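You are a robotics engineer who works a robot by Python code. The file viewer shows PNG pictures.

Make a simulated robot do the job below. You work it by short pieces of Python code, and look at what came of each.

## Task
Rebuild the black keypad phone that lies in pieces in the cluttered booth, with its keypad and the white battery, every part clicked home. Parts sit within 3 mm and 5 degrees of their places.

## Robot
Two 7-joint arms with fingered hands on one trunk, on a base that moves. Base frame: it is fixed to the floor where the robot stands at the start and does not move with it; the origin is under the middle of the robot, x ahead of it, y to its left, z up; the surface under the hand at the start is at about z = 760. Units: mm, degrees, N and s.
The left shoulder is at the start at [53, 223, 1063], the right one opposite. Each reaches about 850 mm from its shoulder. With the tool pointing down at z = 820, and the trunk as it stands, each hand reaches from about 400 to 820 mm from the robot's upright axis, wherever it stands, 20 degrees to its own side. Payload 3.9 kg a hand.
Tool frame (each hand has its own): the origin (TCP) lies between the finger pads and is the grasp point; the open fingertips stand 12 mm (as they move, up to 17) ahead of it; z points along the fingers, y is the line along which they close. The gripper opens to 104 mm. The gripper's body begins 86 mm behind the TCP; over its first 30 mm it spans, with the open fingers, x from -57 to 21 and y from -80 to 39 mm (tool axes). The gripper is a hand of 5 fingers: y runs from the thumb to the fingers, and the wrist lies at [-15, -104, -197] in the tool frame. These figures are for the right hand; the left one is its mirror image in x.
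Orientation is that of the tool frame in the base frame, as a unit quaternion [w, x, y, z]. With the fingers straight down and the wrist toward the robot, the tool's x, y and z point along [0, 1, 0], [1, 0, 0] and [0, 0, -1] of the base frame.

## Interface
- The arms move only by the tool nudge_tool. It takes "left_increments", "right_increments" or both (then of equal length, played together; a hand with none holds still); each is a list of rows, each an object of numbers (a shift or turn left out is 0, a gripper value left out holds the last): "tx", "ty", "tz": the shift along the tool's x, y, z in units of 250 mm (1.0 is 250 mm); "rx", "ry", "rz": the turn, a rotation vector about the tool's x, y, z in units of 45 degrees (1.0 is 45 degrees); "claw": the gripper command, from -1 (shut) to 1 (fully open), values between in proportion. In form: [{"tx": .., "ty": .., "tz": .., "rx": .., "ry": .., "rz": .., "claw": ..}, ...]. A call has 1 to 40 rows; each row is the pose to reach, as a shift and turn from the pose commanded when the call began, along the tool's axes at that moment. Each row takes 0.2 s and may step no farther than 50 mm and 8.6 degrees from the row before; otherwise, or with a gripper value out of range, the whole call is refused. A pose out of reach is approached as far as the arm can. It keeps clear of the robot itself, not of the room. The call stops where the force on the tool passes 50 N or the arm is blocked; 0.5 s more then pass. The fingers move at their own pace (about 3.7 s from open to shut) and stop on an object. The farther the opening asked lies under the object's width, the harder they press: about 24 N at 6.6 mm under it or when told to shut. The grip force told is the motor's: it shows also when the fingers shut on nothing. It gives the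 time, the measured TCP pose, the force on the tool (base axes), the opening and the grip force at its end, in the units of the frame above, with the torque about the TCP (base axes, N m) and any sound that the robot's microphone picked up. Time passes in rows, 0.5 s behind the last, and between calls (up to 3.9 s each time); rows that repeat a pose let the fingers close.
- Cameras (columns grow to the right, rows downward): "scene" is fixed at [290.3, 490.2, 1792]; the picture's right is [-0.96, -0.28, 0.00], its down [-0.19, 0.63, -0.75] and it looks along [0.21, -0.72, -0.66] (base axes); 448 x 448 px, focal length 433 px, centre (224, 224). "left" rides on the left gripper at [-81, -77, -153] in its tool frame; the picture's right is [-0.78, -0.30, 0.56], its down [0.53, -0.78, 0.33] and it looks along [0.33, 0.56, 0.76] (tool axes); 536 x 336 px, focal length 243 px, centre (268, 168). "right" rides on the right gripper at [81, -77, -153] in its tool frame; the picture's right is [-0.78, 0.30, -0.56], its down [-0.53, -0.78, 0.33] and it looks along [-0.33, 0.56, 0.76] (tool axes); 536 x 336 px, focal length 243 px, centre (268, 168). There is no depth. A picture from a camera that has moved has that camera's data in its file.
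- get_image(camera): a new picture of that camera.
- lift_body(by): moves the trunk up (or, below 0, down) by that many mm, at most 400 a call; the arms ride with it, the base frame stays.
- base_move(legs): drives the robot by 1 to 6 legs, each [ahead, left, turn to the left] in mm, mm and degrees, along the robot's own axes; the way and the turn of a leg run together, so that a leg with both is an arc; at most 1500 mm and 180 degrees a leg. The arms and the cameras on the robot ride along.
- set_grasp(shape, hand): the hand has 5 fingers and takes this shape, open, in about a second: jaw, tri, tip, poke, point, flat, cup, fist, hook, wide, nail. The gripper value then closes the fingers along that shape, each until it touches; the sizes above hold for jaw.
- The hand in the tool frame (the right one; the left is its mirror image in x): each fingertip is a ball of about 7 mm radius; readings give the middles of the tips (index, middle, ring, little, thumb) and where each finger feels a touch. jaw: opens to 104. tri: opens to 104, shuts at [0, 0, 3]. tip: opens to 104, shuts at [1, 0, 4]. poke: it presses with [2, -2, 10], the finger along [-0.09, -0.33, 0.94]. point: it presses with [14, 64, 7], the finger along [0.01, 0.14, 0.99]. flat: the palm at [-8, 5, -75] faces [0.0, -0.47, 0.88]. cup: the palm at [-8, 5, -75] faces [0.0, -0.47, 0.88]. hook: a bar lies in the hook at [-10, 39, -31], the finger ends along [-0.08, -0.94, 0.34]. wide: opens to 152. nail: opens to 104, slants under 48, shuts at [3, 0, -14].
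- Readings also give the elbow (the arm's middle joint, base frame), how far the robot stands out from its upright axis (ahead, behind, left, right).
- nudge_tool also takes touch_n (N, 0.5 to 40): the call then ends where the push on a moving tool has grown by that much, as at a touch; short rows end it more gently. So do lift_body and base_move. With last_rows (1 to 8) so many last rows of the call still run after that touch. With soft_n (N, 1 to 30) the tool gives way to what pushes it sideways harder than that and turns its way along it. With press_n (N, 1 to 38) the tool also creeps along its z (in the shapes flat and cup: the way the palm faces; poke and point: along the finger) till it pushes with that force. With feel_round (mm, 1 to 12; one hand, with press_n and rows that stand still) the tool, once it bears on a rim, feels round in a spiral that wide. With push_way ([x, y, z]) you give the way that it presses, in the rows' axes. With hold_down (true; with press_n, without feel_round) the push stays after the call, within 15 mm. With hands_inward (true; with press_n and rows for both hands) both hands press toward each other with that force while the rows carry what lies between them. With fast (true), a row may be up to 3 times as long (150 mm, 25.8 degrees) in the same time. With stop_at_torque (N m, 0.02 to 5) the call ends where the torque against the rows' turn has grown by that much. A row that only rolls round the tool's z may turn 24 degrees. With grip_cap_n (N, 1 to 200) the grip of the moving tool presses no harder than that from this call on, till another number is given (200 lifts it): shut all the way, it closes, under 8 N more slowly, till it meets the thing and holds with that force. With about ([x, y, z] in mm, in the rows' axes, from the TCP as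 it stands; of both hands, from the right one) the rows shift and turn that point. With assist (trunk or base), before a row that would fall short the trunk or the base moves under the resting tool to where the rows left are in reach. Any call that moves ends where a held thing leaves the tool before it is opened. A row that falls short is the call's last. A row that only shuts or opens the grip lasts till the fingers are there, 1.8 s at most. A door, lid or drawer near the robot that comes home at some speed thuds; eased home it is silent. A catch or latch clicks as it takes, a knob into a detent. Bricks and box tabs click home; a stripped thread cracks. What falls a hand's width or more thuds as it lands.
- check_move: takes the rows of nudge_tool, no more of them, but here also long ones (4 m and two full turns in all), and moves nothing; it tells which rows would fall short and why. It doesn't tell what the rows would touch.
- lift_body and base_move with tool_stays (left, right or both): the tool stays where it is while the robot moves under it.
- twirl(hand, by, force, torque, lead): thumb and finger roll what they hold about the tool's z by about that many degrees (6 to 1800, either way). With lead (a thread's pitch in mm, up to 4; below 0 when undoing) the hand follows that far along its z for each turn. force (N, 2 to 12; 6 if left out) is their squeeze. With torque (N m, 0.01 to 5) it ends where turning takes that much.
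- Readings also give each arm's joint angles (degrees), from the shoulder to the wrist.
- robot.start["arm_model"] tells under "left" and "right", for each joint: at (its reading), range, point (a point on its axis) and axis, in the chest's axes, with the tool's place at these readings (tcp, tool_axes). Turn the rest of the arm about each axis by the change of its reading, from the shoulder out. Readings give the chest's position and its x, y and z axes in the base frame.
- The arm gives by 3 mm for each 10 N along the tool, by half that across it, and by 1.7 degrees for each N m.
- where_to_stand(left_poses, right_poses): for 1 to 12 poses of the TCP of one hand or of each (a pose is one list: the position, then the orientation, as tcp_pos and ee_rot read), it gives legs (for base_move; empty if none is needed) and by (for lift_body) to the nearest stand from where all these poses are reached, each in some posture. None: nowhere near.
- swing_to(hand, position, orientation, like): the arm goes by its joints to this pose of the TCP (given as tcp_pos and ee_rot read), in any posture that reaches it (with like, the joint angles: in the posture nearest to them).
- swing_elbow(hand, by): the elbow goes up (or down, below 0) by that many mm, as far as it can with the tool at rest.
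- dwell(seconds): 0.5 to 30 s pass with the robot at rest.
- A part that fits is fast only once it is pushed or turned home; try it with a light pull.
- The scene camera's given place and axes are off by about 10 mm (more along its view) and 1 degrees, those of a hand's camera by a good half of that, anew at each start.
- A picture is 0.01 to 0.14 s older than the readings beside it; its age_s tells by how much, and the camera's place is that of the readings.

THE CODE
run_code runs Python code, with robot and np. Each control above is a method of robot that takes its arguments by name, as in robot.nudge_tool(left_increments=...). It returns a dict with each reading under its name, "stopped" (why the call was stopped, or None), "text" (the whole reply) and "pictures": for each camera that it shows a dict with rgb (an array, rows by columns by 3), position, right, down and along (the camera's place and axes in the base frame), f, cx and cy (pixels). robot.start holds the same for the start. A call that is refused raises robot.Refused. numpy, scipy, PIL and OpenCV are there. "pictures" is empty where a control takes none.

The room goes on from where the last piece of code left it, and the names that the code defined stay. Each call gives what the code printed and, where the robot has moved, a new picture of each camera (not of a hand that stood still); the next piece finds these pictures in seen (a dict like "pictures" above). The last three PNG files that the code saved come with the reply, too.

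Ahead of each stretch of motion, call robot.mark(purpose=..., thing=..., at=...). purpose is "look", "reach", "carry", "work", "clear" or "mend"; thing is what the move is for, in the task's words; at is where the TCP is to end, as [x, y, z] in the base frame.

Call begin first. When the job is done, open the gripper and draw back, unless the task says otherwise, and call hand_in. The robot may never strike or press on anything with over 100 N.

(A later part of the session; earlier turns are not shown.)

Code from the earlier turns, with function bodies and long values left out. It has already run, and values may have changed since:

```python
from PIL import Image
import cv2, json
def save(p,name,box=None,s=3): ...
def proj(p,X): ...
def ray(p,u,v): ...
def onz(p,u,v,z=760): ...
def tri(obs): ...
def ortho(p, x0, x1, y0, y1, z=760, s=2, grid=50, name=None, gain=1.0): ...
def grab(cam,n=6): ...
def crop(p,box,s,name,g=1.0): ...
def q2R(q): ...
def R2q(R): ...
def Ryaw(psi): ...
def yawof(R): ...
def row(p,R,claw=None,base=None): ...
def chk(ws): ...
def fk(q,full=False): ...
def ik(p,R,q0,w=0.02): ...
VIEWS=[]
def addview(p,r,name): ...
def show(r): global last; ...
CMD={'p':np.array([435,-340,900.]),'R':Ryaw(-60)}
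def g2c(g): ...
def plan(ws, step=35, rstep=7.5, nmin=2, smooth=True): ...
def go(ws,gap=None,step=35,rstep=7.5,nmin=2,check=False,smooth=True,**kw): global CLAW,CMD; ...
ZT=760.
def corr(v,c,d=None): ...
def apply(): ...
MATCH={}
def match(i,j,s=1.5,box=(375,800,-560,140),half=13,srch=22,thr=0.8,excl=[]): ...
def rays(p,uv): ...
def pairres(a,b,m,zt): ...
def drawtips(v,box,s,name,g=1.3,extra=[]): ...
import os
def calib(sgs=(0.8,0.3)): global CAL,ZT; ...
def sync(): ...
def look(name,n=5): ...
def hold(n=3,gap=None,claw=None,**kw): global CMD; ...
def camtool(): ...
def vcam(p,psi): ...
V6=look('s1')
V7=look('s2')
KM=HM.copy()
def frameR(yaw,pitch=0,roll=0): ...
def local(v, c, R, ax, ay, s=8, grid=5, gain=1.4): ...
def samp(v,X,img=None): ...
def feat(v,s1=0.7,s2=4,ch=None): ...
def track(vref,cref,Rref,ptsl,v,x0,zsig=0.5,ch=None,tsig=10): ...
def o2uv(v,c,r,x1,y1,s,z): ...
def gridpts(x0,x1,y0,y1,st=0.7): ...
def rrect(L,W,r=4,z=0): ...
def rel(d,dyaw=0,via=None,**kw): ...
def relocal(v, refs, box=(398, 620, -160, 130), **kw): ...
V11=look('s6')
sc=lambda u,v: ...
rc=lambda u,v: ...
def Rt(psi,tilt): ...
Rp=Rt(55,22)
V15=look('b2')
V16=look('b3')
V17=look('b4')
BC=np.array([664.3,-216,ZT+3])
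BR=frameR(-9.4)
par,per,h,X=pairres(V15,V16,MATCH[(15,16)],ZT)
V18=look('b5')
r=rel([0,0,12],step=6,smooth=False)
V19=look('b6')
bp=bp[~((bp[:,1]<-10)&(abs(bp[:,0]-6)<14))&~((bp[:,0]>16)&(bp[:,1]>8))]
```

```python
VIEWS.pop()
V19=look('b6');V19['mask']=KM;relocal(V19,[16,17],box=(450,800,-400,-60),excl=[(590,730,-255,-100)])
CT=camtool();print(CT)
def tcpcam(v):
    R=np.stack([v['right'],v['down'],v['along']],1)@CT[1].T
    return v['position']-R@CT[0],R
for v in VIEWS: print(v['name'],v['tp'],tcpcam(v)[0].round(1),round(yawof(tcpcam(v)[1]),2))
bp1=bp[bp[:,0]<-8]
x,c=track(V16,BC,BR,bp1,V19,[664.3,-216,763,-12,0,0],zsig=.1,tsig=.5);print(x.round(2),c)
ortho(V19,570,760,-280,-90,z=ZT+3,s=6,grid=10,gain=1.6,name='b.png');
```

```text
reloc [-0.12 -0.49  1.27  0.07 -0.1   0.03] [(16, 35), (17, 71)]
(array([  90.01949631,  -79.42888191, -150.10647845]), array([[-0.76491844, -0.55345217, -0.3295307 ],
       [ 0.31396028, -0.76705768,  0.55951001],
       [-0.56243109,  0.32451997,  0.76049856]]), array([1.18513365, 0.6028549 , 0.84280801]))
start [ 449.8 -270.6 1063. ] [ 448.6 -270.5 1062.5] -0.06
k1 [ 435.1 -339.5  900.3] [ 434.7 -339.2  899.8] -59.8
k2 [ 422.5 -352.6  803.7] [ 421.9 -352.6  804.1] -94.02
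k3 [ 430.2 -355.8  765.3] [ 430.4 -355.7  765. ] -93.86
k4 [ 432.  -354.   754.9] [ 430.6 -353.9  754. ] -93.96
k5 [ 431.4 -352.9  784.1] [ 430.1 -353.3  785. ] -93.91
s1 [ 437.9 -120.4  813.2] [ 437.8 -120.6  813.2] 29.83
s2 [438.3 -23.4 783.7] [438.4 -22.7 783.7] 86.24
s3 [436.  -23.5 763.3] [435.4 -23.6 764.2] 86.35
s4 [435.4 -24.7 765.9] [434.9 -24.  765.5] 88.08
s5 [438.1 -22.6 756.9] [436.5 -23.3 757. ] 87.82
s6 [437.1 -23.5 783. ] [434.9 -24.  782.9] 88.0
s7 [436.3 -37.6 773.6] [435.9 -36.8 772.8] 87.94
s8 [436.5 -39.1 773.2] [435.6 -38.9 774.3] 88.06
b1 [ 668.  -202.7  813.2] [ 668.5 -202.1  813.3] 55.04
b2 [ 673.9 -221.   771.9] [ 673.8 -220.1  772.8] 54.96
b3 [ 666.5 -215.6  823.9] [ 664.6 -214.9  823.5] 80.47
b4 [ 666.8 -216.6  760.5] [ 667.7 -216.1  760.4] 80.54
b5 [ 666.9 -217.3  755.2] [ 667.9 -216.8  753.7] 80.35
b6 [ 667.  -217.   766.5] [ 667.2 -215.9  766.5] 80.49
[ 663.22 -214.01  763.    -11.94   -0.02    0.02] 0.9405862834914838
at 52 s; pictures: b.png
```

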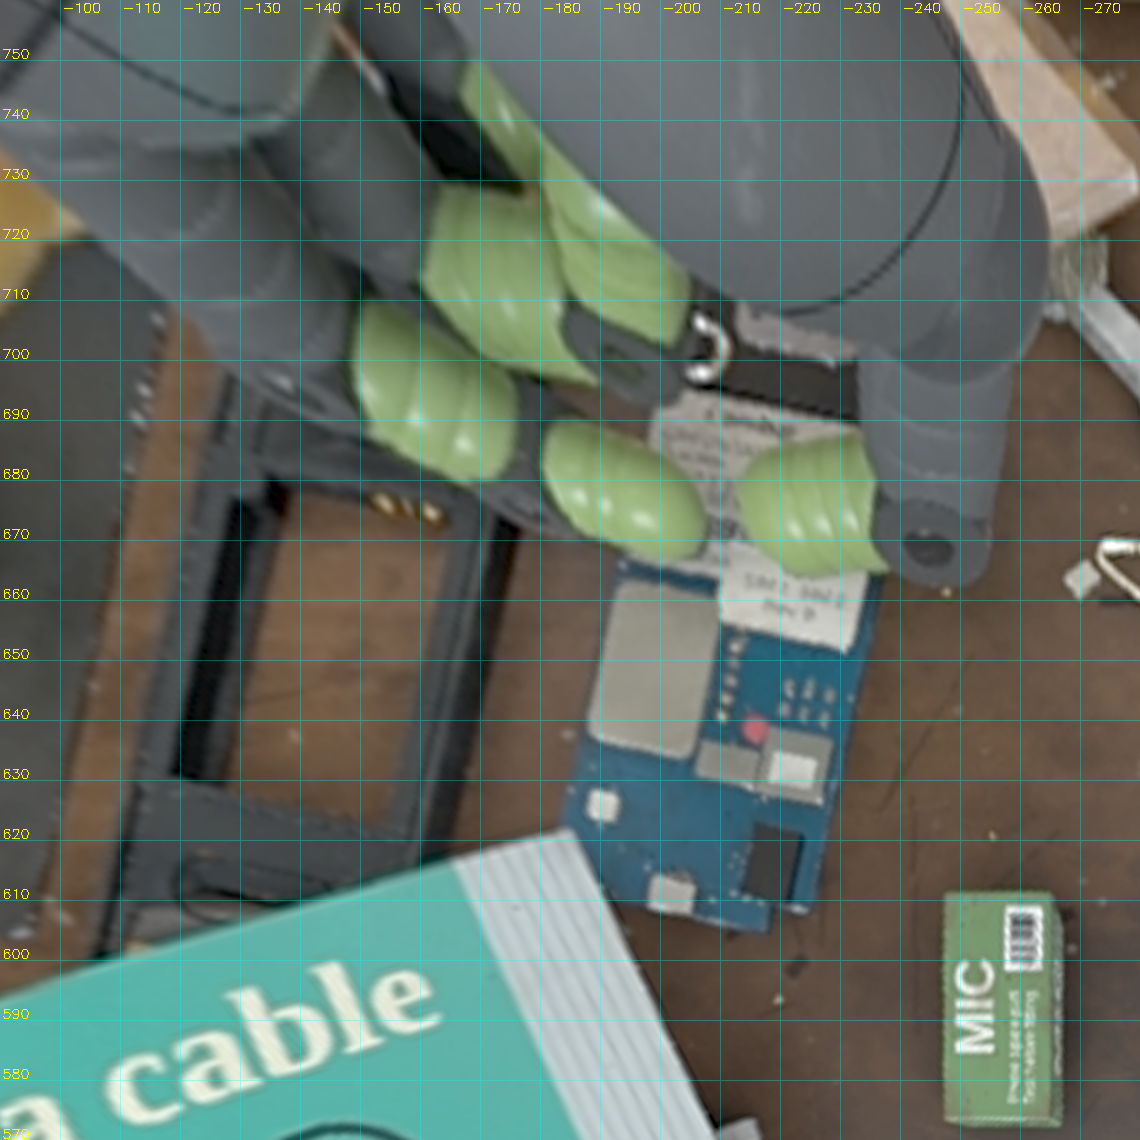

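```python
robot.mark(purpose='mend',thing='phone board',at=[666.5,-215,753])
def syncv(v): CMD['p']=(tcpcam(v)[0]*2+v['tp'])/3
syncv(V19)
r=hold(1,gap=45)
r=go([([666.5,-215.2,760],Rt(78,1.2))],step=4)
V20=look('b7');V20['mask']=KM;relocal(V20,[16,17],box=(450,800,-400,-60),excl=[(590,730,-255,-100)])
x,c=track(V16,BC,BR,bp,V20,x,zsig=.1,tsig=.5);print(x.round(2),c,tcpcam(V20)[0])
drawtips(V20,(190,130,340,290),6,'a.png')
```

```text
stopped: None | t 53.1 tcp [667.0, -216.5, 766.4] yaw 80.5 zdir [ 0.  0. -1.] F [0.3, 0.0, -0.3] M [-0.02, 0.01, 0.0] gap 45.3 grip 0.0
    right_mean force: [0.12, 0.15, -0.02]
    right_fingertips: [[0.8, 30.0, -13.7], [-9.3, -4.3, -46.5], [-25.2, -7.8, -54.2], [-35.7, -7.7, -62.4], [0.9, -30.3, -15.1]]
    right_joint angles: [88.6, 21.3, -83.8, 25.4, 120.8, -75.7, -83.8]
    right_elbow: [363.3, -323.8, 1009.3]
    right joints allow a turn about the tool's z of: [170.0, 0.0]
    trunk travel left (down, up): [-185.0, 207.0]
    robot x, y, heading: [-1.5, 0.7, 0.1]
    chest position: [16.9, 0.1, 1066.8]
    left [574.6, 188.5, 986.0] [0.5, 0.5, 0.1]
stopped: None | t 54.0 tcp [666.6, -215.6, 759.1] yaw 77.9 zdir [ 0.004  0.022 -1.   ] F [-0.1, 0.0, 0.3] M [0.01, 0.03, -0.01] gap 44.6 grip 0.0
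    right_fingertips: [[0.8, 30.0, -13.7], [-9.3, -4.3, -46.5], [-25.2, -7.8, -54.2], [-35.7, -7.7, -62.4], [0.9, -30.3, -15.1]]
    right_joint angles: [87.2, 23.6, -83.1, 29.5, 121.0, -72.5, -81.0]
    right_elbow: [356.7, -335.9, 1004.8]
    right joints allow a turn about the tool's z of: [50.0, 0.0]
    trunk travel left (down, up): [-185.0, 207.0]
    robot x, y, heading: [-1.5, 0.7, 0.1]
    chest position: [16.8, -0.0, 1066.8]
    left [574.5, 188.3, 986.0] [0.3, 0.1, -0.2]
reloc [-0.6   0.22  1.42  0.03 -0.07 -0.09] [(16, 22), (17, 63)]
[ 662.85 -214.28  763.    -12.16    0.06   -0.03] 0.9522333456959139 [ 666.06627568 -215.63776854  758.4078958 ]
at 54 s; pictures: scene, right, a.png
```

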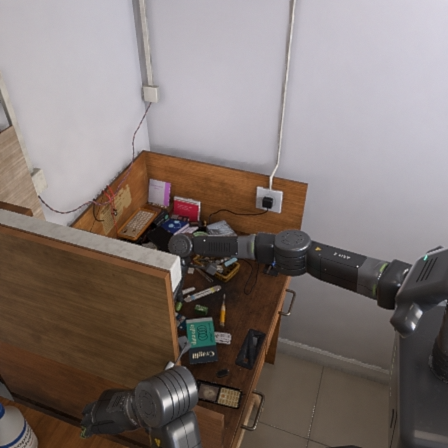

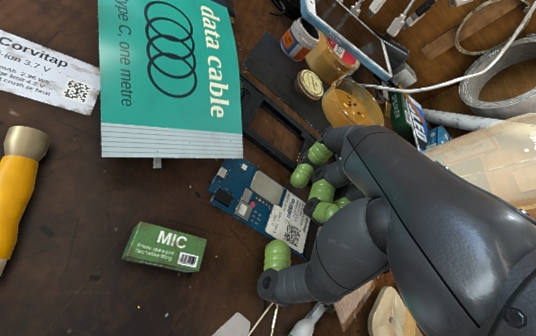

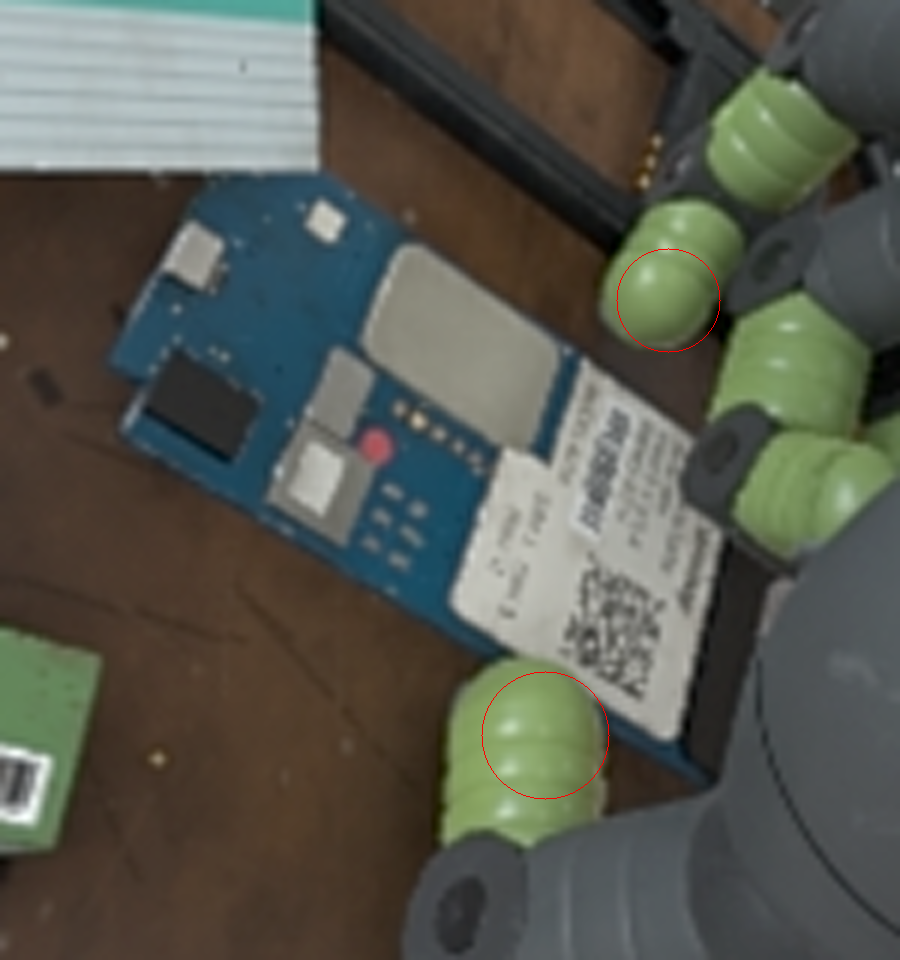

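```python
r=rel([0,0,-3],nmin=5,press_n=6)
```

```text
stopped: None | t 55.2 tcp [667.5, -215.7, 753.6] yaw 77.8 zdir [ 0.006  0.021 -1.   ] F [-1.3, -2.6, 8.1] M [-0.03, 0.03, -0.02] gap 44.8 grip 0.0
    right_fingertips: [[0.8, 30.0, -13.7], [-9.3, -4.3, -46.5], [-25.2, -7.8, -54.2], [-35.7, -7.7, -62.4], [0.9, -30.3, -15.1]]
    right_touch: [[1.0, 40.6, -12.3], -, -, -, [-1.9, -24.6, -7.7]]
    right_joint angles: [86.6, 22.7, -82.6, 27.6, 120.9, -72.6, -82.1]
    right_elbow: [359.0, -330.9, 999.2]
    right joints allow a turn about the tool's z of: [50.0, 0.0]
    trunk travel left (down, up): [-185.0, 207.0]
    robot x, y, heading: [-1.5, 0.7, 0.1]
    chest position: [16.1, 0.7, 1067.2]
    left [574.2, 188.4, 985.9] [0.7, -0.4, 0.2]
at 55 s; pictures: scene, right
```

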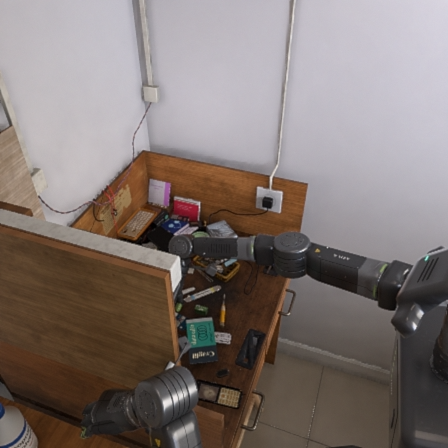

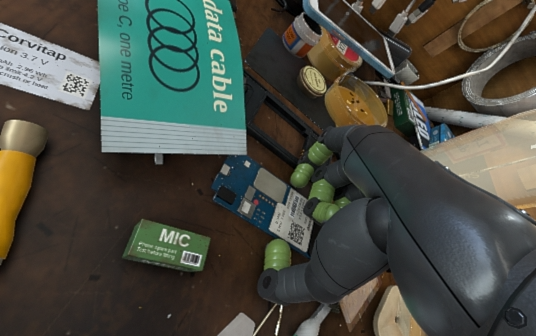

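```python
r=hold(2,claw=-1,grip_cap_n=8,press_n=6)
V21=look('b8');V21['mask']=KM;relocal(V21,[16,17],box=(450,800,-400,-60),excl=[(590,730,-255,-100)])
x,c=track(V16,BC,BR,bp,V21,x,zsig=5);print(x.round(2),c,tcpcam(V21)[0])
drawtips(V21,(190,130,340,290),6,'a.png')
```

```text
stopped: None | t 56.5 tcp [667.5, -215.4, 753.3] yaw 77.9 zdir [ 0.011  0.027 -1.   ] F [-0.2, 0.3, 5.4] M [0.19, 0.0, 0.0] gap 40.7 grip 5.0
    right_mean force: [-0.19, 0.23, 5.25]
    right_fingertips: [[0.8, 27.1, -14.3], [-8.1, -4.1, -52.8], [-25.0, -6.5, -59.6], [-36.0, -7.1, -65.9], [1.3, -27.9, -15.4]]
    right_touch: [[-0.3, 30.2, -9.4], -, -, -, [-0.8, -21.0, -9.3]]
    right_joint angles: [86.5, 23.0, -82.5, 28.3, 120.9, -72.2, -82.1]
    right_elbow: [356.7, -334.4, 999.4]
    right joints allow a turn about the tool's z of: [50.0, 0.0]
    trunk travel left (down, up): [-185.0, 207.0]
    robot x, y, heading: [-1.5, 0.7, 0.1]
    chest position: [16.5, 0.8, 1067.1]
    left [574.2, 188.6, 986.3] [0.2, -0.7, -0.4]
reloc [-1.09 -0.35  1.48  0.   -0.23  0.01] [(16, 21), (17, 40)]
[ 663.24 -213.97  763.02  -11.88   -0.02   -0.04] 0.9433010182230885 [ 666.85700171 -214.81706205  753.31396231]
at 57 s; pictures: scene, right, a.png
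```

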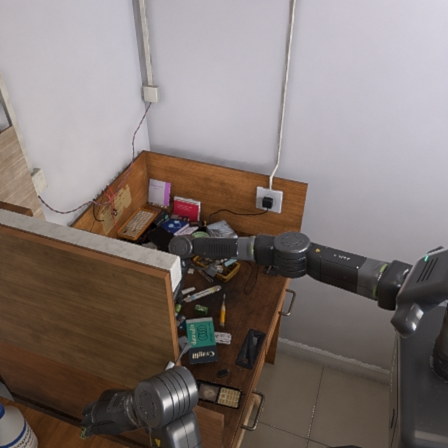

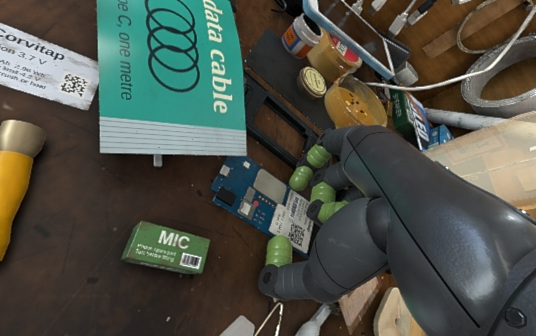

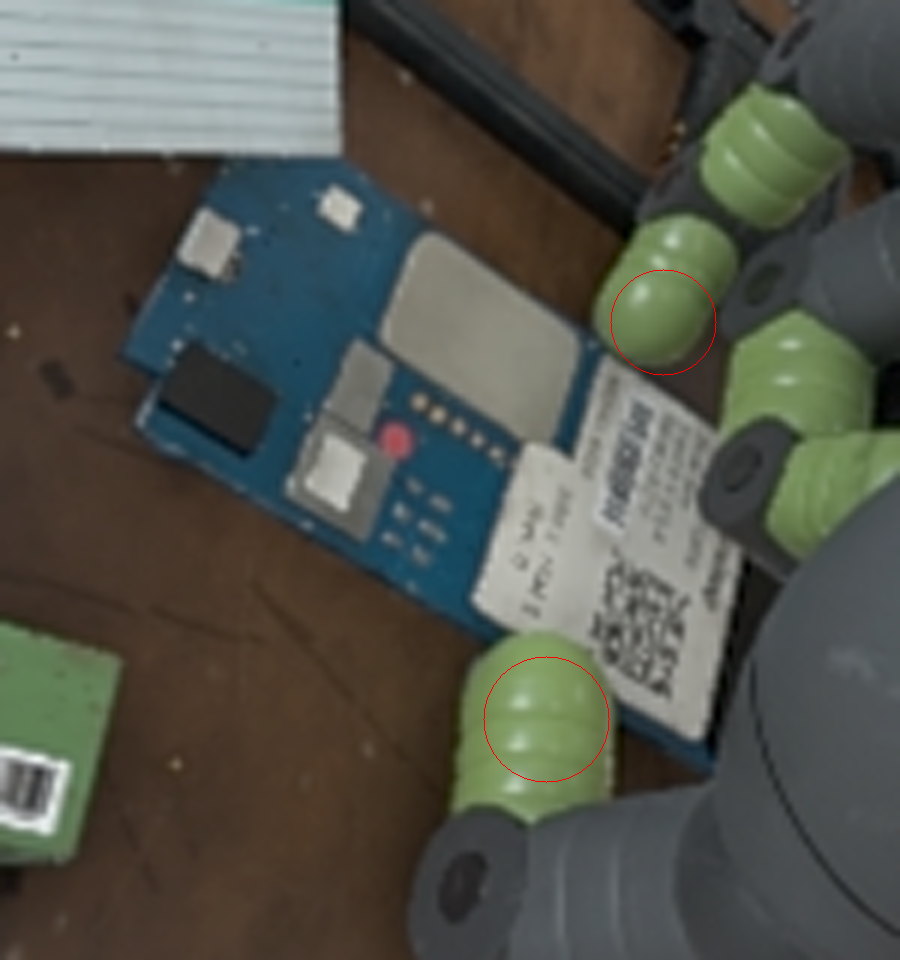

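```python
syncv(V21)
r=rel([-1,-7,2.5],via=[0,-0.5,2.5],step=2.5,smooth=False)
V22=look('b9',3);V22['mask']=KM;relocal(V22,[16,17],box=(450,800,-400,-60),excl=[(590,730,-255,-100)])
x,c=track(V16,BC,BR,bp,V22,x+[-1,-6,1,0,0,0],zsig=5);print(x.round(2),c,tcpcam(V22)[0],tcpcam(V22)[1].T@(x[:3]-tcpcam(V22)[0]))
drawtips(V22,(190,130,340,290),6,'a.png')
```

```text
stopped: None | t 57.7 tcp [665.3, -222.4, 752.7] yaw 77.9 zdir [ 0.01   0.021 -1.   ] F [0.3, 1.6, 2.2] M [0.06, 0.0, -0.04] gap 40.2 grip 4.9
    right_fingertips: [[0.8, 27.1, -14.3], [-7.9, -3.1, -54.2], [-25.4, -6.2, -61.4], [-36.0, -6.7, -67.2], [1.3, -27.9, -15.4]]
    right_touch: [[0.0, 22.3, -8.7], -, -, -, [-1.1, -21.4, -8.5]]
    right_joint angles: [86.5, 24.0, -82.3, 29.2, 120.6, -72.5, -82.0]
    right_elbow: [355.6, -341.5, 998.4]
    right joints allow a turn about the tool's z of: [50.0, 0.0]
    trunk travel left (down, up): [-185.0, 207.0]
    robot x, y, heading: [-1.5, 0.7, 0.1]
    chest position: [16.7, -0.9, 1066.5]
    left [574.4, 188.6, 986.2] [0.5, 0.5, -0.6]
reloc [ 0.68  0.2   1.36  0.    0.05 -0.07] [(16, 24), (17, 42)]
[ 661.57 -220.92  763.25  -11.78   -0.01   -0.27] 0.9394976570037642 [ 665.11825268 -222.07568626  753.52763288] [ 3.66821319  0.60741808 -9.7247453 ]
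at 58 s; pictures: scene, right, a.png
```

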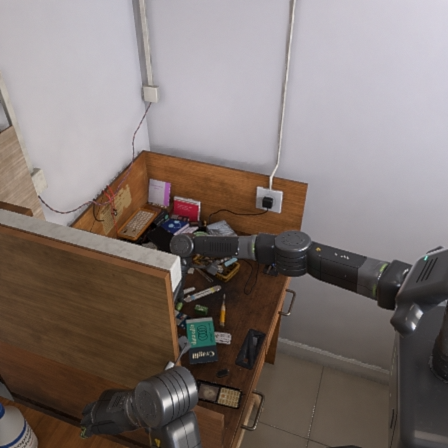

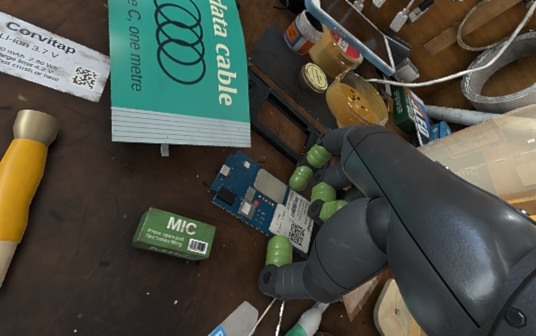

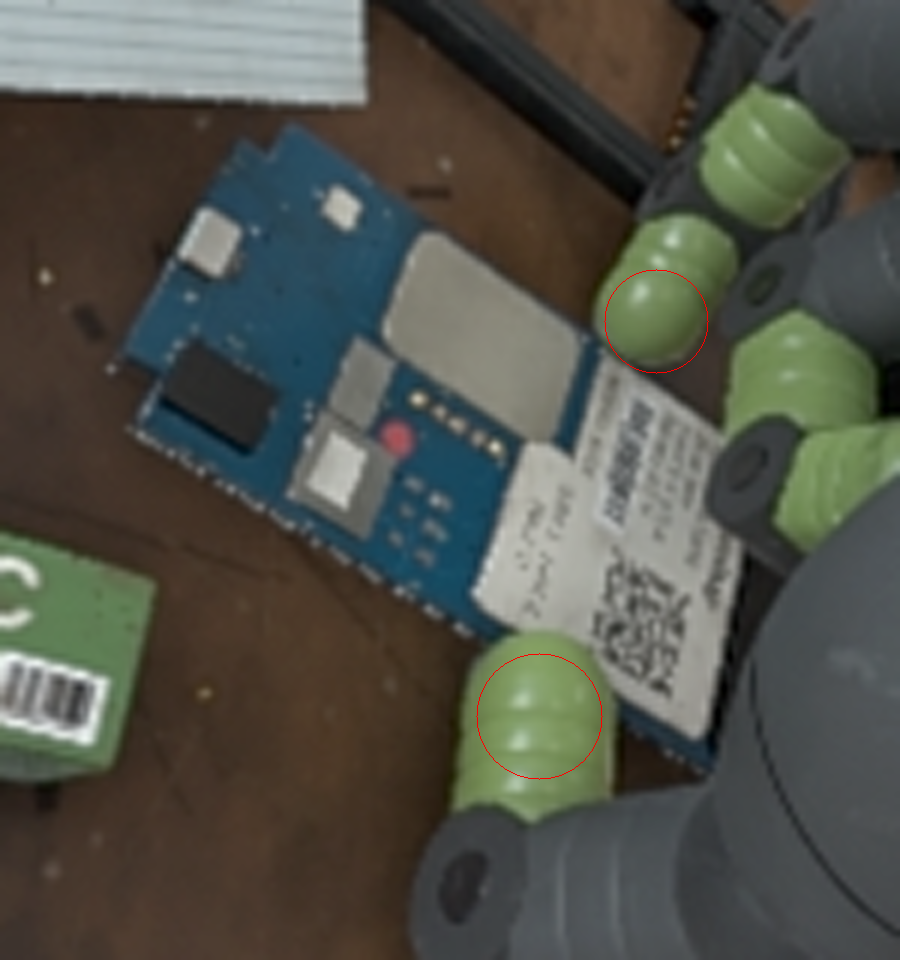

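```python
robot.mark(purpose='carry',thing='phone board',at=[468,-34,762])
r=rel([1,0,14],step=4)
V23=look('b10',3);V23['mask']=KM;relocal(V23,[16,17],box=(450,800,-400,-60),excl=[(590,730,-255,-100)])
def intool(v,x): p,R=tcpcam(v);return (R.T@(x[:3]-p)).round(2)
x,c=track(V16,BC,BR,bp,V23,x+[1,0,13,0,0,0],zsig=5);print(x.round(2),c,tcpcam(V23)[0],intool(V23,x))
drawtips(V23,(190,130,340,290),6,'a.png')
```

```text
stopped: None | t 59.1 tcp [666.9, -225.3, 766.6] yaw 77.9 zdir [ 0.006  0.019 -1.   ] F [-0.1, -1.2, -0.7] M [0.03, -0.01, 0.0] gap 37.6 grip 8.0
    right_fingertips: [[1.8, 26.4, -13.5], [-8.7, -1.9, -58.2], [-25.3, -3.6, -65.1], [-37.4, -4.8, -70.1], [1.4, -28.2, -14.7]]
    right_touch: [[-2.1, 22.2, -8.0], -, -, -, [-0.6, -21.9, -8.1]]
    right_joint angles: [87.6, 24.8, -82.0, 30.5, 119.9, -73.3, -80.6]
    right_elbow: [352.8, -342.2, 1006.1]
    right joints allow a turn about the tool's z of: [180.0, 0.0]
    trunk travel left (down, up): [-185.0, 207.0]
    robot x, y, heading: [-1.5, 0.7, 0.1]
    chest position: [17.0, -1.1, 1066.5]
    left [574.5, 188.3, 986.2] [-0.9, 0.1, -0.4]
reloc [0.47 0.13 0.48 0.01 0.01 0.05] [(16, 31), (17, 66)]
[ 661.85 -223.74  775.55  -12.2    -2.58   -0.34] 0.9466245571944489 [ 665.9494673  -224.11798185  766.67023762] [ 4.07 -0.32 -8.9 ]
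at 59 s; pictures: scene, right, a.png
```

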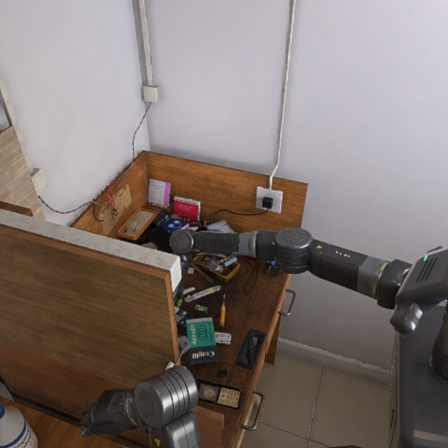

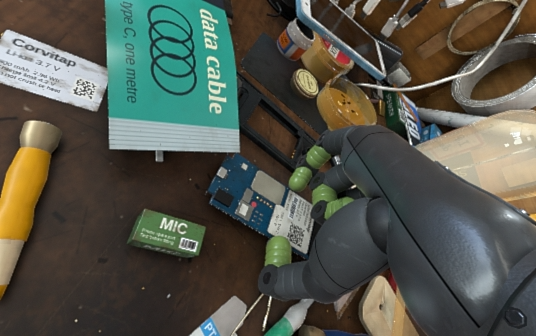

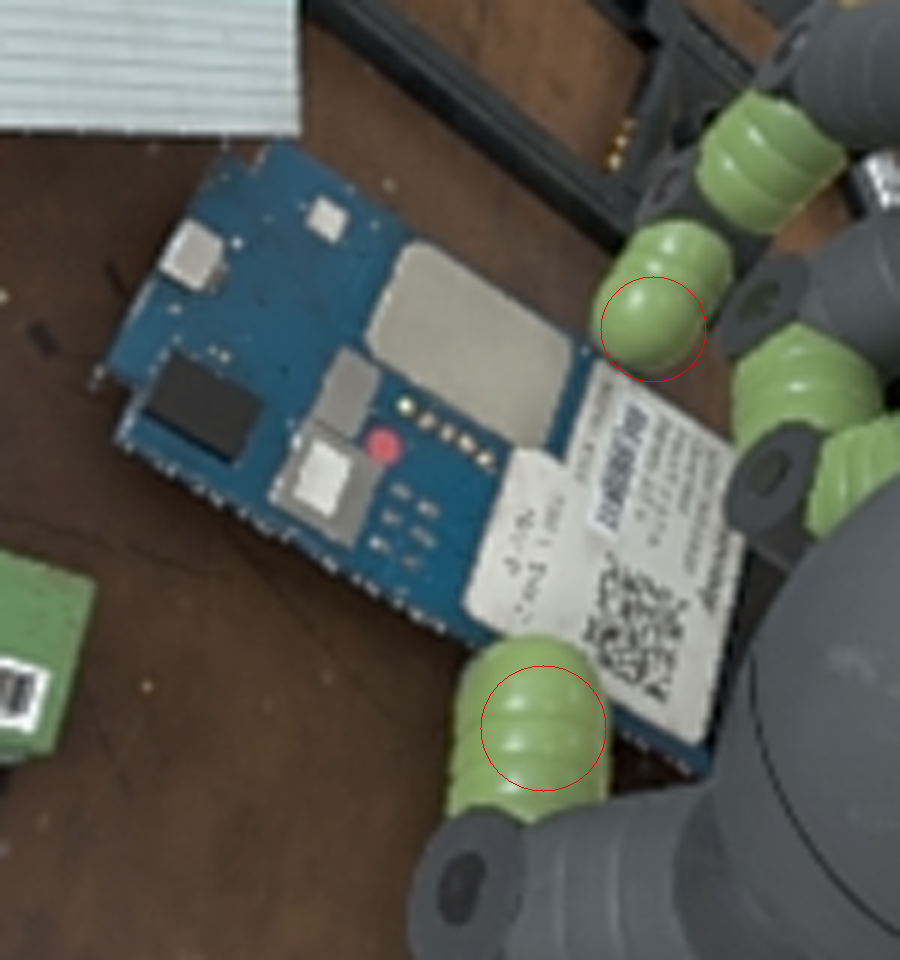

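```python
syncv(V23)
w=[([676,-231,769],73),([677,-231,800],72),([668,-226,824],72),([640,-200,828],74),([520,-80,828],88),([478,-38,826],93),([471,-33,815],94.3),([470.3,-32.7,785],94.3)]
go(w,step=13,rstep=3,check=True)
r=go(w,step=13,rstep=3)
V24=look('b11');BM=KM.copy();cv2.fillPoly(BM,[np.array([(200,200),(228,143),(330,190),(310,270)])],0);V24['mask']=BM;relocal(V24,[6,7,11],excl=[(400,535,-65,8)])
x,c=track(V16,BC,BR,bp,V24,[466.3,-33.3,793.5,4.2,-2.6,-1],zsig=5);print(x.round(2),c,tcpcam(V24)[0],intool(V24,x))
crop(V24,(160,130,340,310),6,'a.png',1.6)
SC=np.array([466.3,-33.3,ZT]);SYAW=4.3
Image.fromarray(np.hstack([local(v,SC+[0,0,h],frameR(SYAW),(-70,70),(-35,35),s=6,gain=1.9) for v,h in ((V11,8.8),(V24,8.8),(V24,x[2]-ZT))]+[local(V7,[465.3,-24.8,ZT+8.8],frameR(-2.3),(-70,70),(-35,35),s=6,gain=1.9)])).save('b.png')
```

```text
32 every row is in reach
right fingertips at the last pose, as now bent (base frame): [[468.0, -5.0, 797.0], [480.0, -32.0, 842.0], [496.0, -33.0, 849.0], [508.0, -33.0, 854.0], [472.0, -59.0, 799.0]]
stopped: None | t 66.4 tcp [470.3, -30.2, 784.7] yaw 94.2 zdir [ 0.004  0.    -1.   ] F [0.0, -0.5, -0.7] M [0.0, -0.01, 0.0] gap 37.5 grip 7.9
    right_fingertips: [[1.2, 26.0, -13.5], [-8.7, -1.9, -58.2], [-25.3, -3.6, -65.1], [-37.4, -4.8, -70.1], [1.4, -28.2, -14.7]]
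    right_touch: [[-3.0, 22.1, -7.4], -, -, -, [-0.9, -22.0, -7.9]]
    right_joint angles: [90.4, 34.3, -92.4, 95.9, 105.5, -53.3, -41.1]
    right_elbow: [330.7, -389.1, 1020.0]
    right joints allow a turn about the tool's z of: [190.0, -140.0]
    trunk travel left (down, up): [-185.0, 207.0]
    robot x, y, heading: [-1.5, 0.7, 0.1]
    chest position: [17.1, 0.3, 1068.1]
    left [574.6, 188.7, 985.9] [0.7, 0.3, 0.0]
reloc [ 0.11 -0.77  0.64  0.01 -0.13  0.01] [(6, 35), (7, 19), (11, 17)]
[465.72 -32.56 794.13   4.29  -3.66  -1.96] 0.940357250452979 [469.95452331 -31.73579315 785.10206041] [ 4.28 -0.52 -9.03]
at 66 s; pictures: scene, right, a.png, b.png
```

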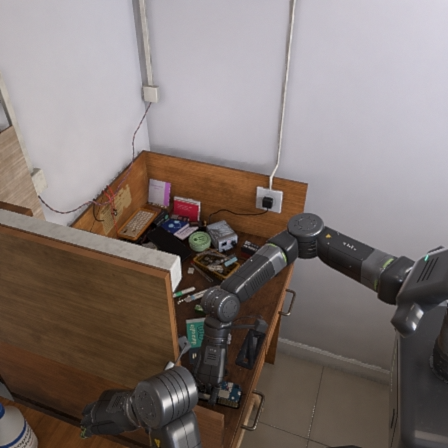

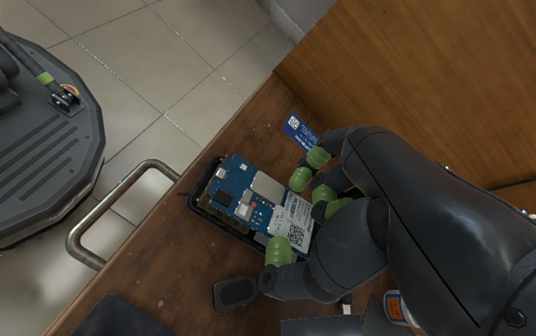

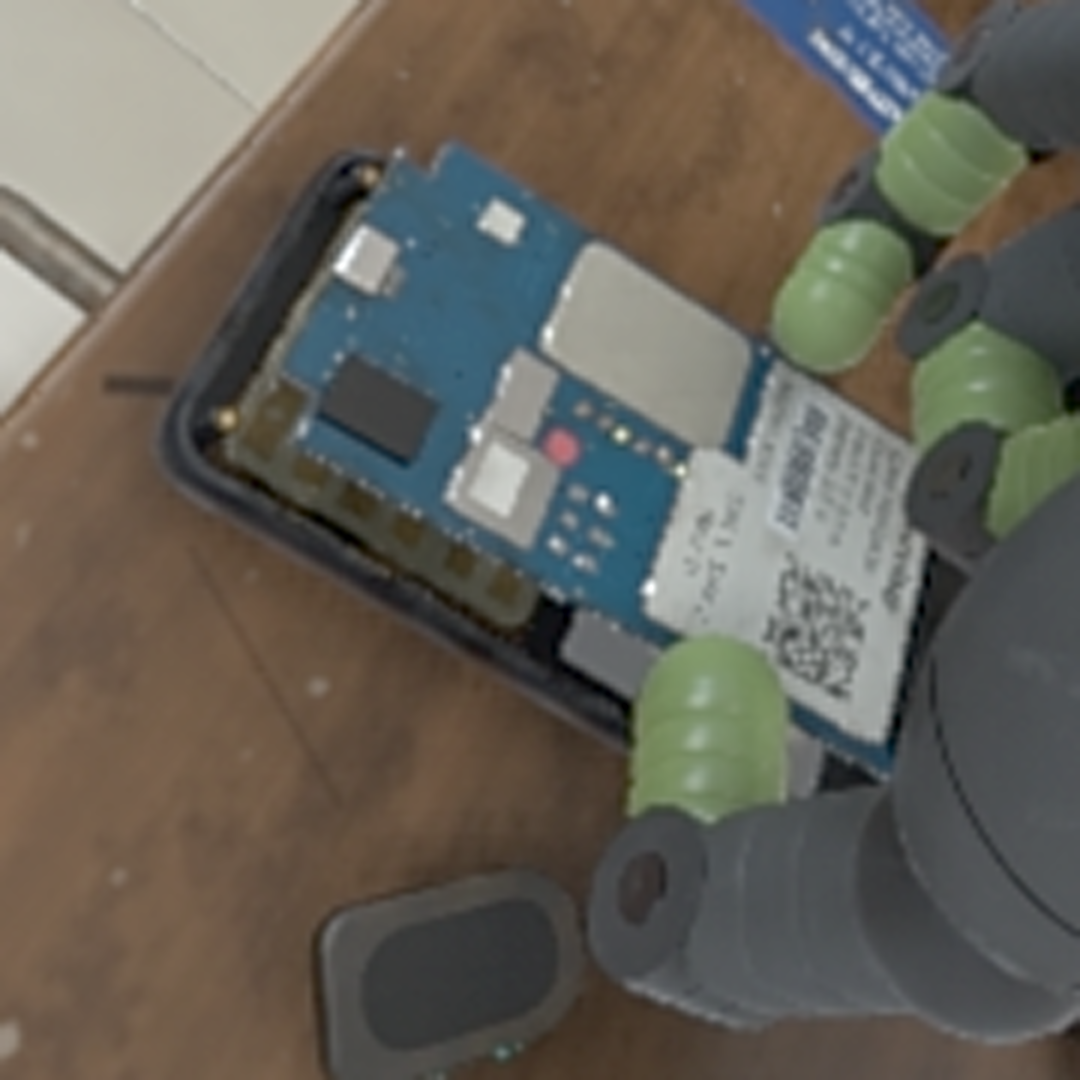

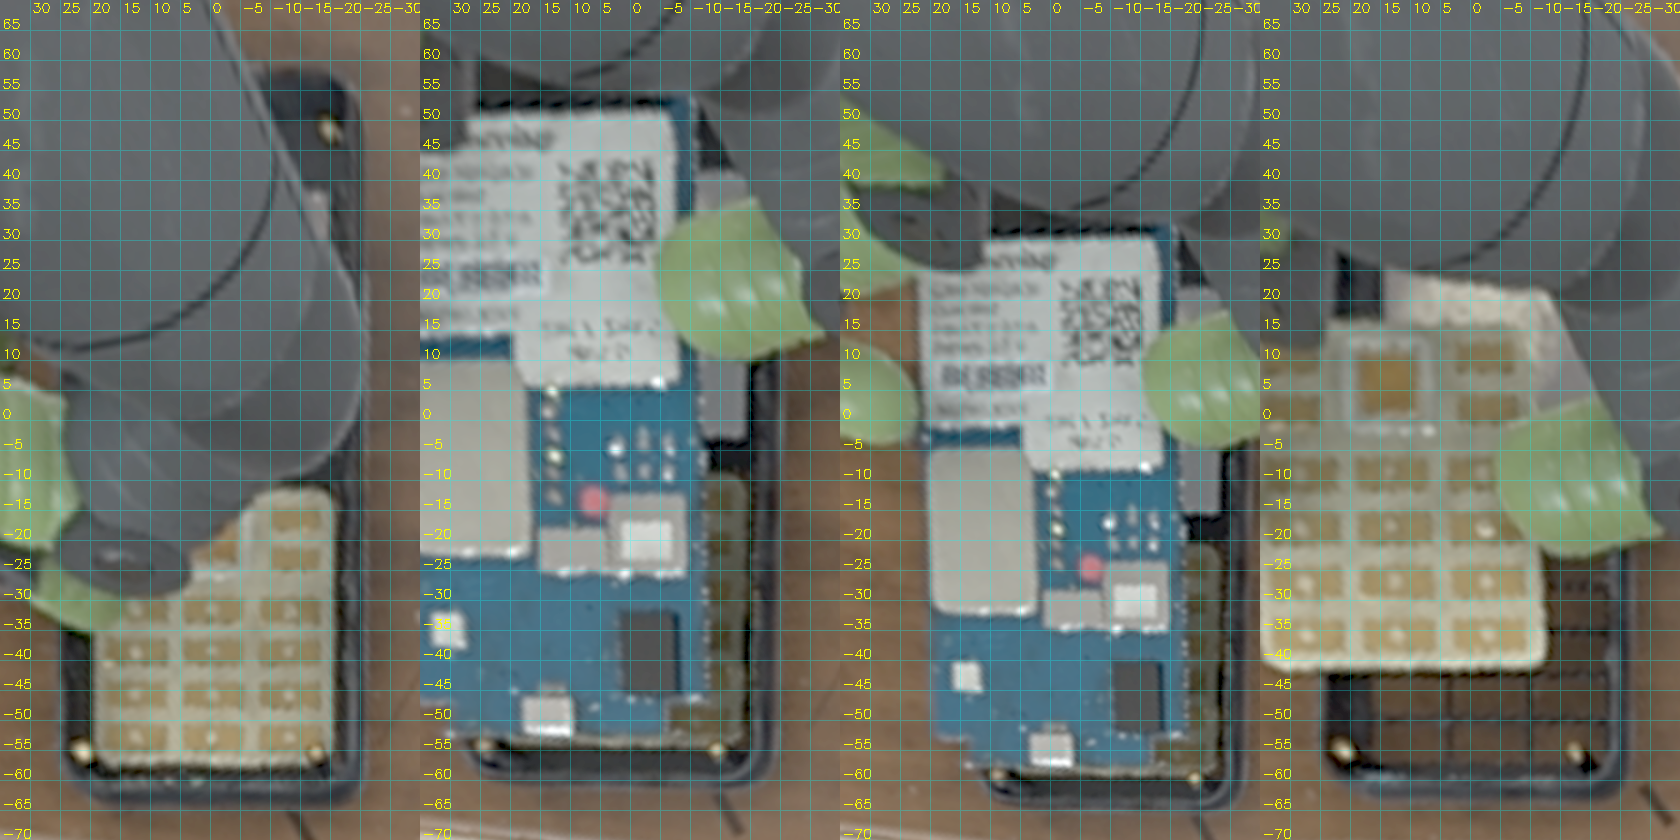

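```python
BX=x.copy()
SC=np.array([466.65,-31.2,ZT]);SYAW=3.3
Image.fromarray(np.hstack([local(V24,SC+[0,0,8.8],frameR(SYAW),(-68,45),(-32,32),s=9,gain=2.2),local(V7,[465.3,-24.8,ZT+8.8],frameR(-2.3),(-68,45),(-32,32),s=9,gain=2.2),local(V6,[465.3,-24.8,ZT+8.8],frameR(-2.3),(-68,45),(-32,32),s=9,gain=2.2)])).save('a.png')
Image.fromarray(np.hstack([local(V24,SC+[0,0,1],frameR(SYAW),(-68,55),(-32,32),s=9,gain=2.2),local(V7,[465.3,-24.8,ZT+1],frameR(-2.3),(-68,55),(-32,32),s=9,gain=2.2),local(V6,[465.3,-24.8,ZT+1],frameR(-2.3),(-68,55),(-32,32),s=9,gain=2.2)])).save('b.png')
```

```text
at 66 s; pictures: a.png, b.png
```

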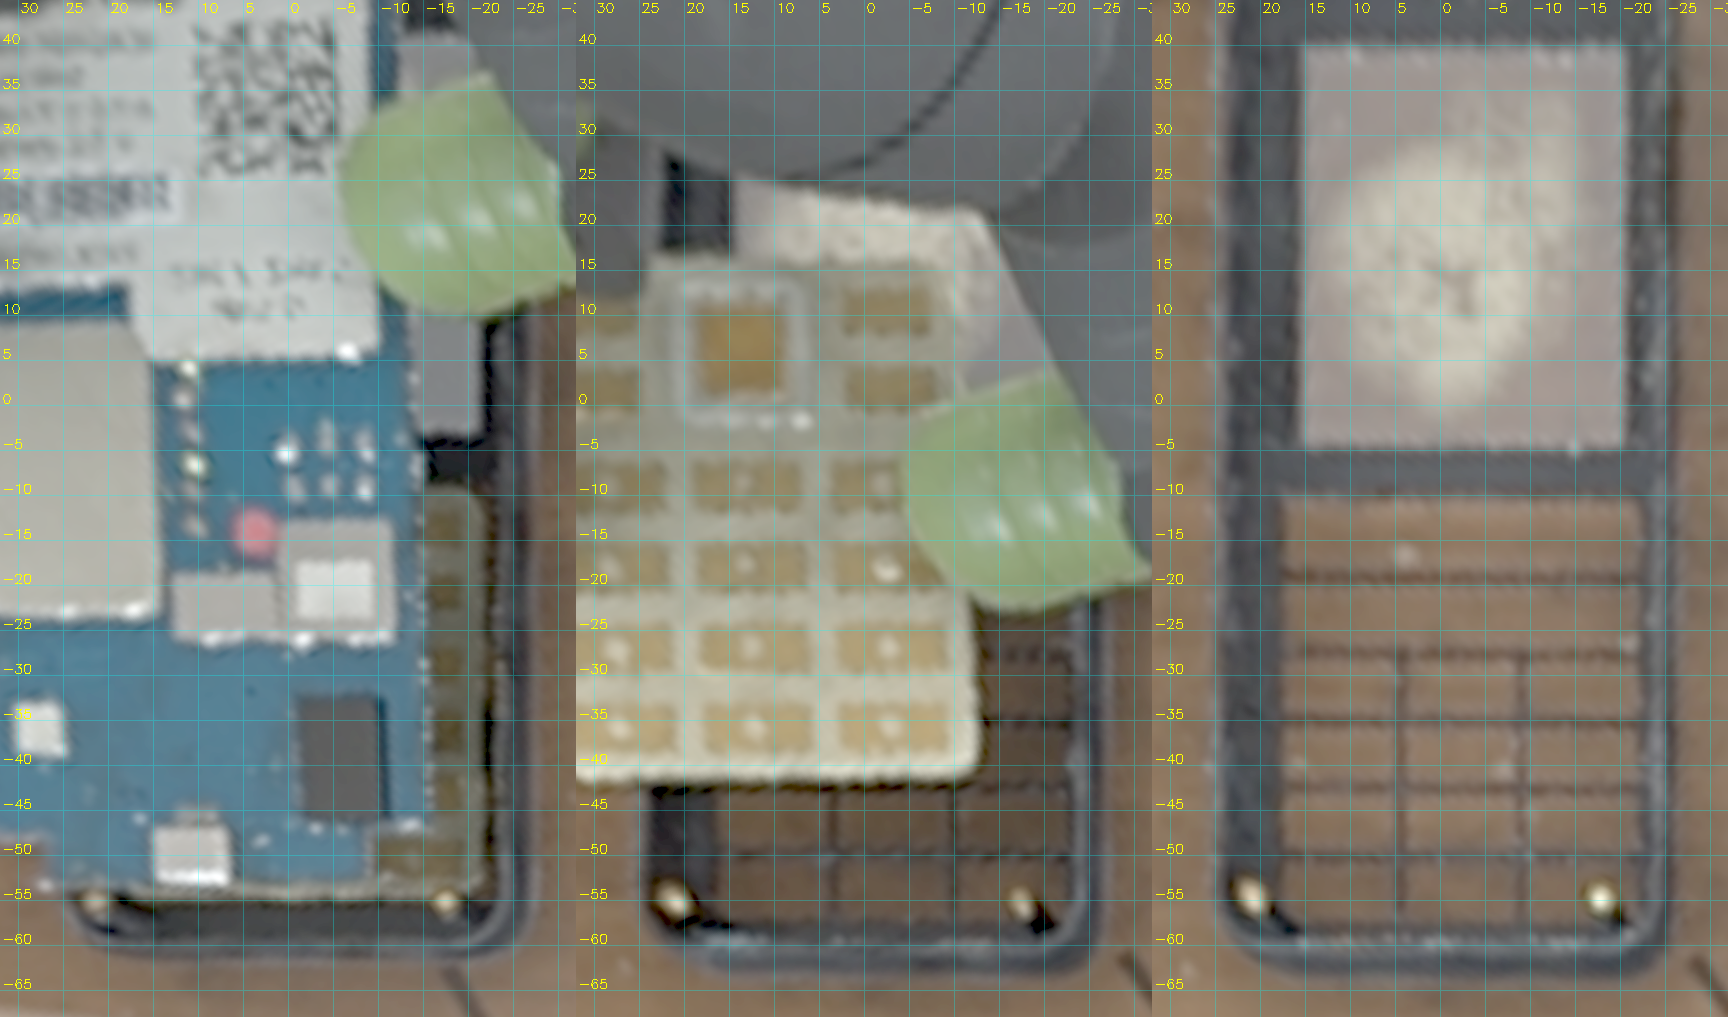

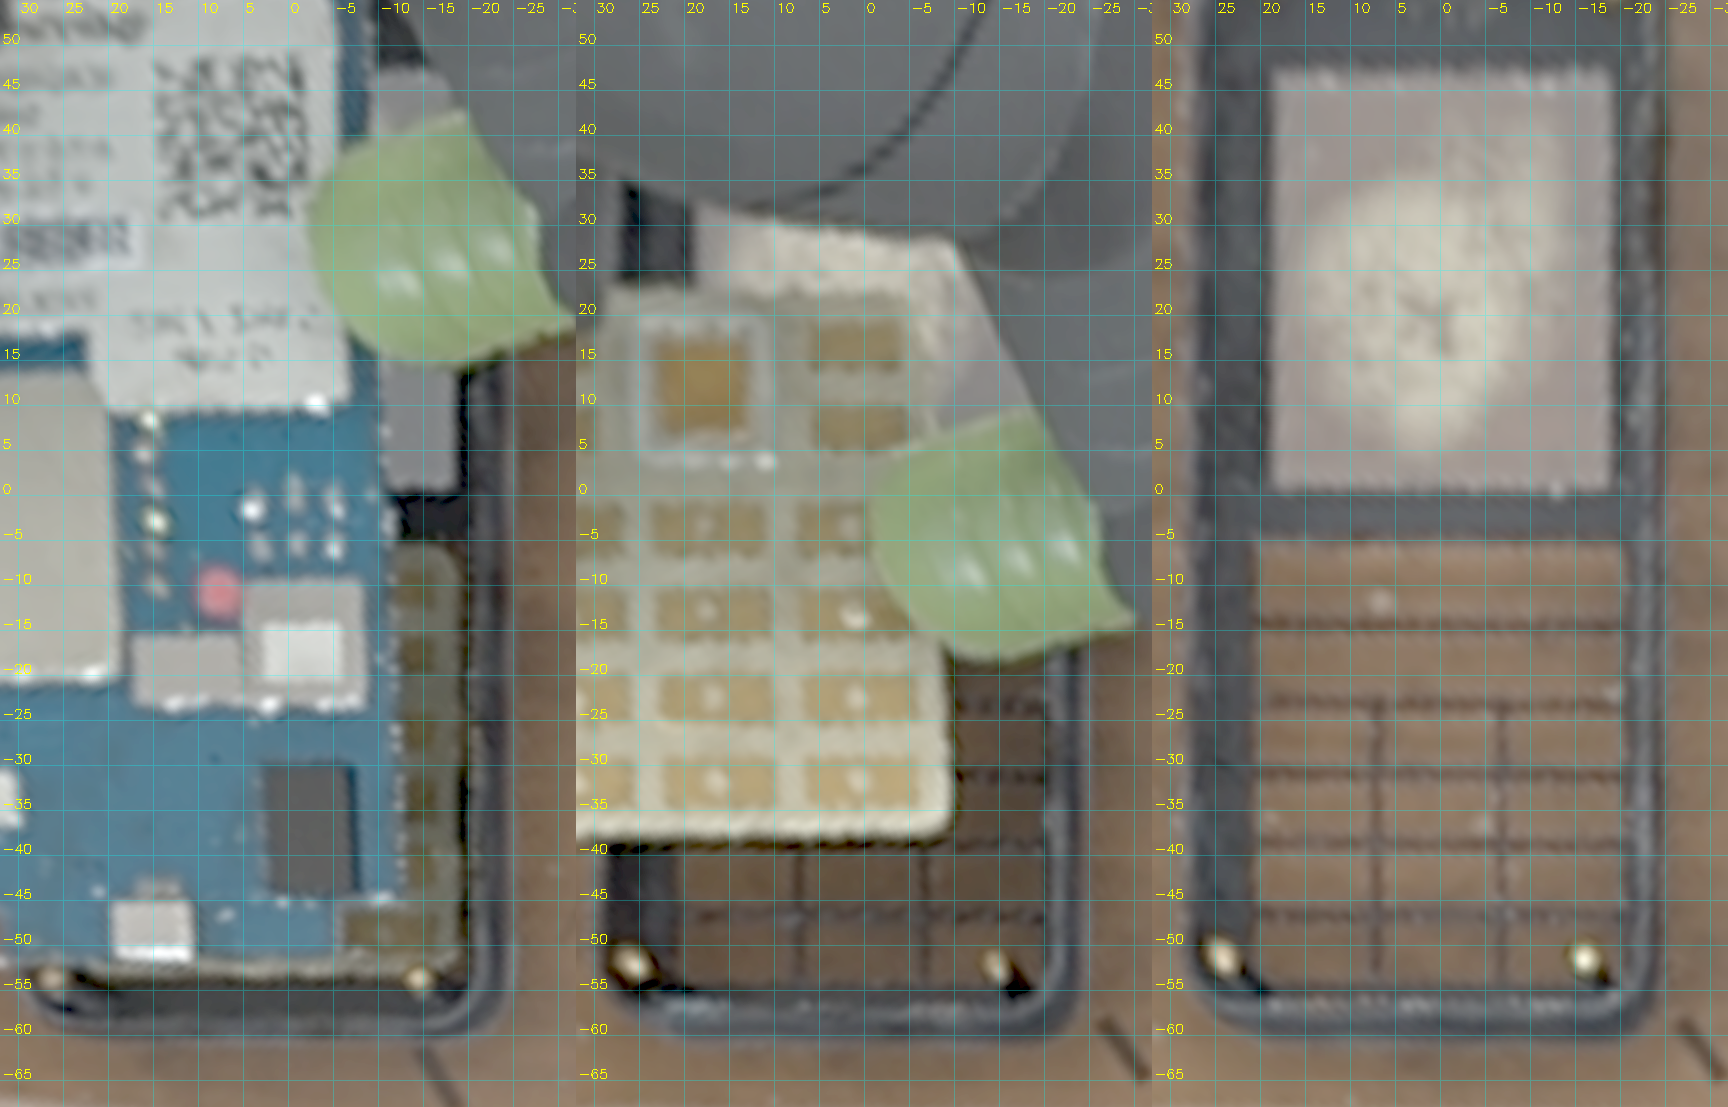

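```python
def place(v,x,xt,**kw):
    p,R=tcpcam(v);D=frameR(*xt[3:])@frameR(*x[3:]).T
    pn=np.array(xt[:3])+D@(p-x[:3])
    print('shift',(pn-p).round(2))
    return go([(CMD['p']+pn-p,D@CMD['R'])],**kw)
def shellview(v,name='a.png',extra=[],s=8):
    Image.fromarray(np.hstack([local(v,SC+[0,0,8.8],frameR(SYAW),(-68,50),(-32,32),s=s,gain=2.2),local(v,SC+[0,0,1],frameR(SYAW),(-68,50),(-32,32),s=s,gain=2.2)]+extra)).save(name)
def inshell(x): return np.r_[frameR(SYAW).T@(x[:3]-SC),x[3]-SYAW,x[4:]].round(2)
xt=np.array([SC[0],SC[1]+.1,777.5,SYAW,-2.3,-0.2])
r=place(V24,BX,xt,step=5)
V25=look('b12');V25['mask']=BM;relocal(V25,[6,24],excl=[(400,535,-65,8)])
x,c=track(V16,BC,BR,bp,V25,xt,zsig=5);print(x.round(2),c,tcpcam(V25)[0],intool(V25,x),inshell(x))
shellview(V25)
```

```text
shift [  0.72   1.66 -16.71]
stopped: None | t 67.7 tcp [472.5, -30.0, 767.0] yaw 93.0 zdir [-0.025  0.025 -0.999] F [0.4, 0.0, 0.8] M [-0.03, -0.01, -0.01] gap 37.5 grip 7.7
    right_fingertips: [[1.2, 26.0, -13.5], [-8.7, -1.9, -58.2], [-25.3, -3.6, -65.1], [-37.4, -4.8, -70.1], [1.4, -28.2, -14.7]]
    right_touch: [[-3.4, 22.2, -8.2], -, -, -, [-1.0, -22.4, -8.4]]
    right_joint angles: [87.4, 34.0, -91.9, 93.7, 106.3, -52.1, -42.8]
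    right_elbow: [329.3, -389.3, 1007.0]
    right joints allow a turn about the tool's z of: [190.0, -140.0]
    trunk travel left (down, up): [-185.0, 207.0]
    robot x, y, heading: [-1.5, 0.7, 0.1]
    chest position: [17.1, 0.3, 1068.1]
    left [574.6, 188.7, 985.9] [0.0, -0.5, 0.4]
reloc [-0.31 -0.48  0.24  0.07 -0.08  0.06] [(6, 30), (24, 38)]
[467.12 -31.2  776.04   2.97  -2.3   -0.65] 0.9417604324572735 [471.14959993 -30.1775601  766.8310644 ] [ 4.33 -0.56 -9.11] [ 0.47 -0.02 16.02 -0.33 -2.3  -0.65]
at 68 s; pictures: scene, right, a.png
```

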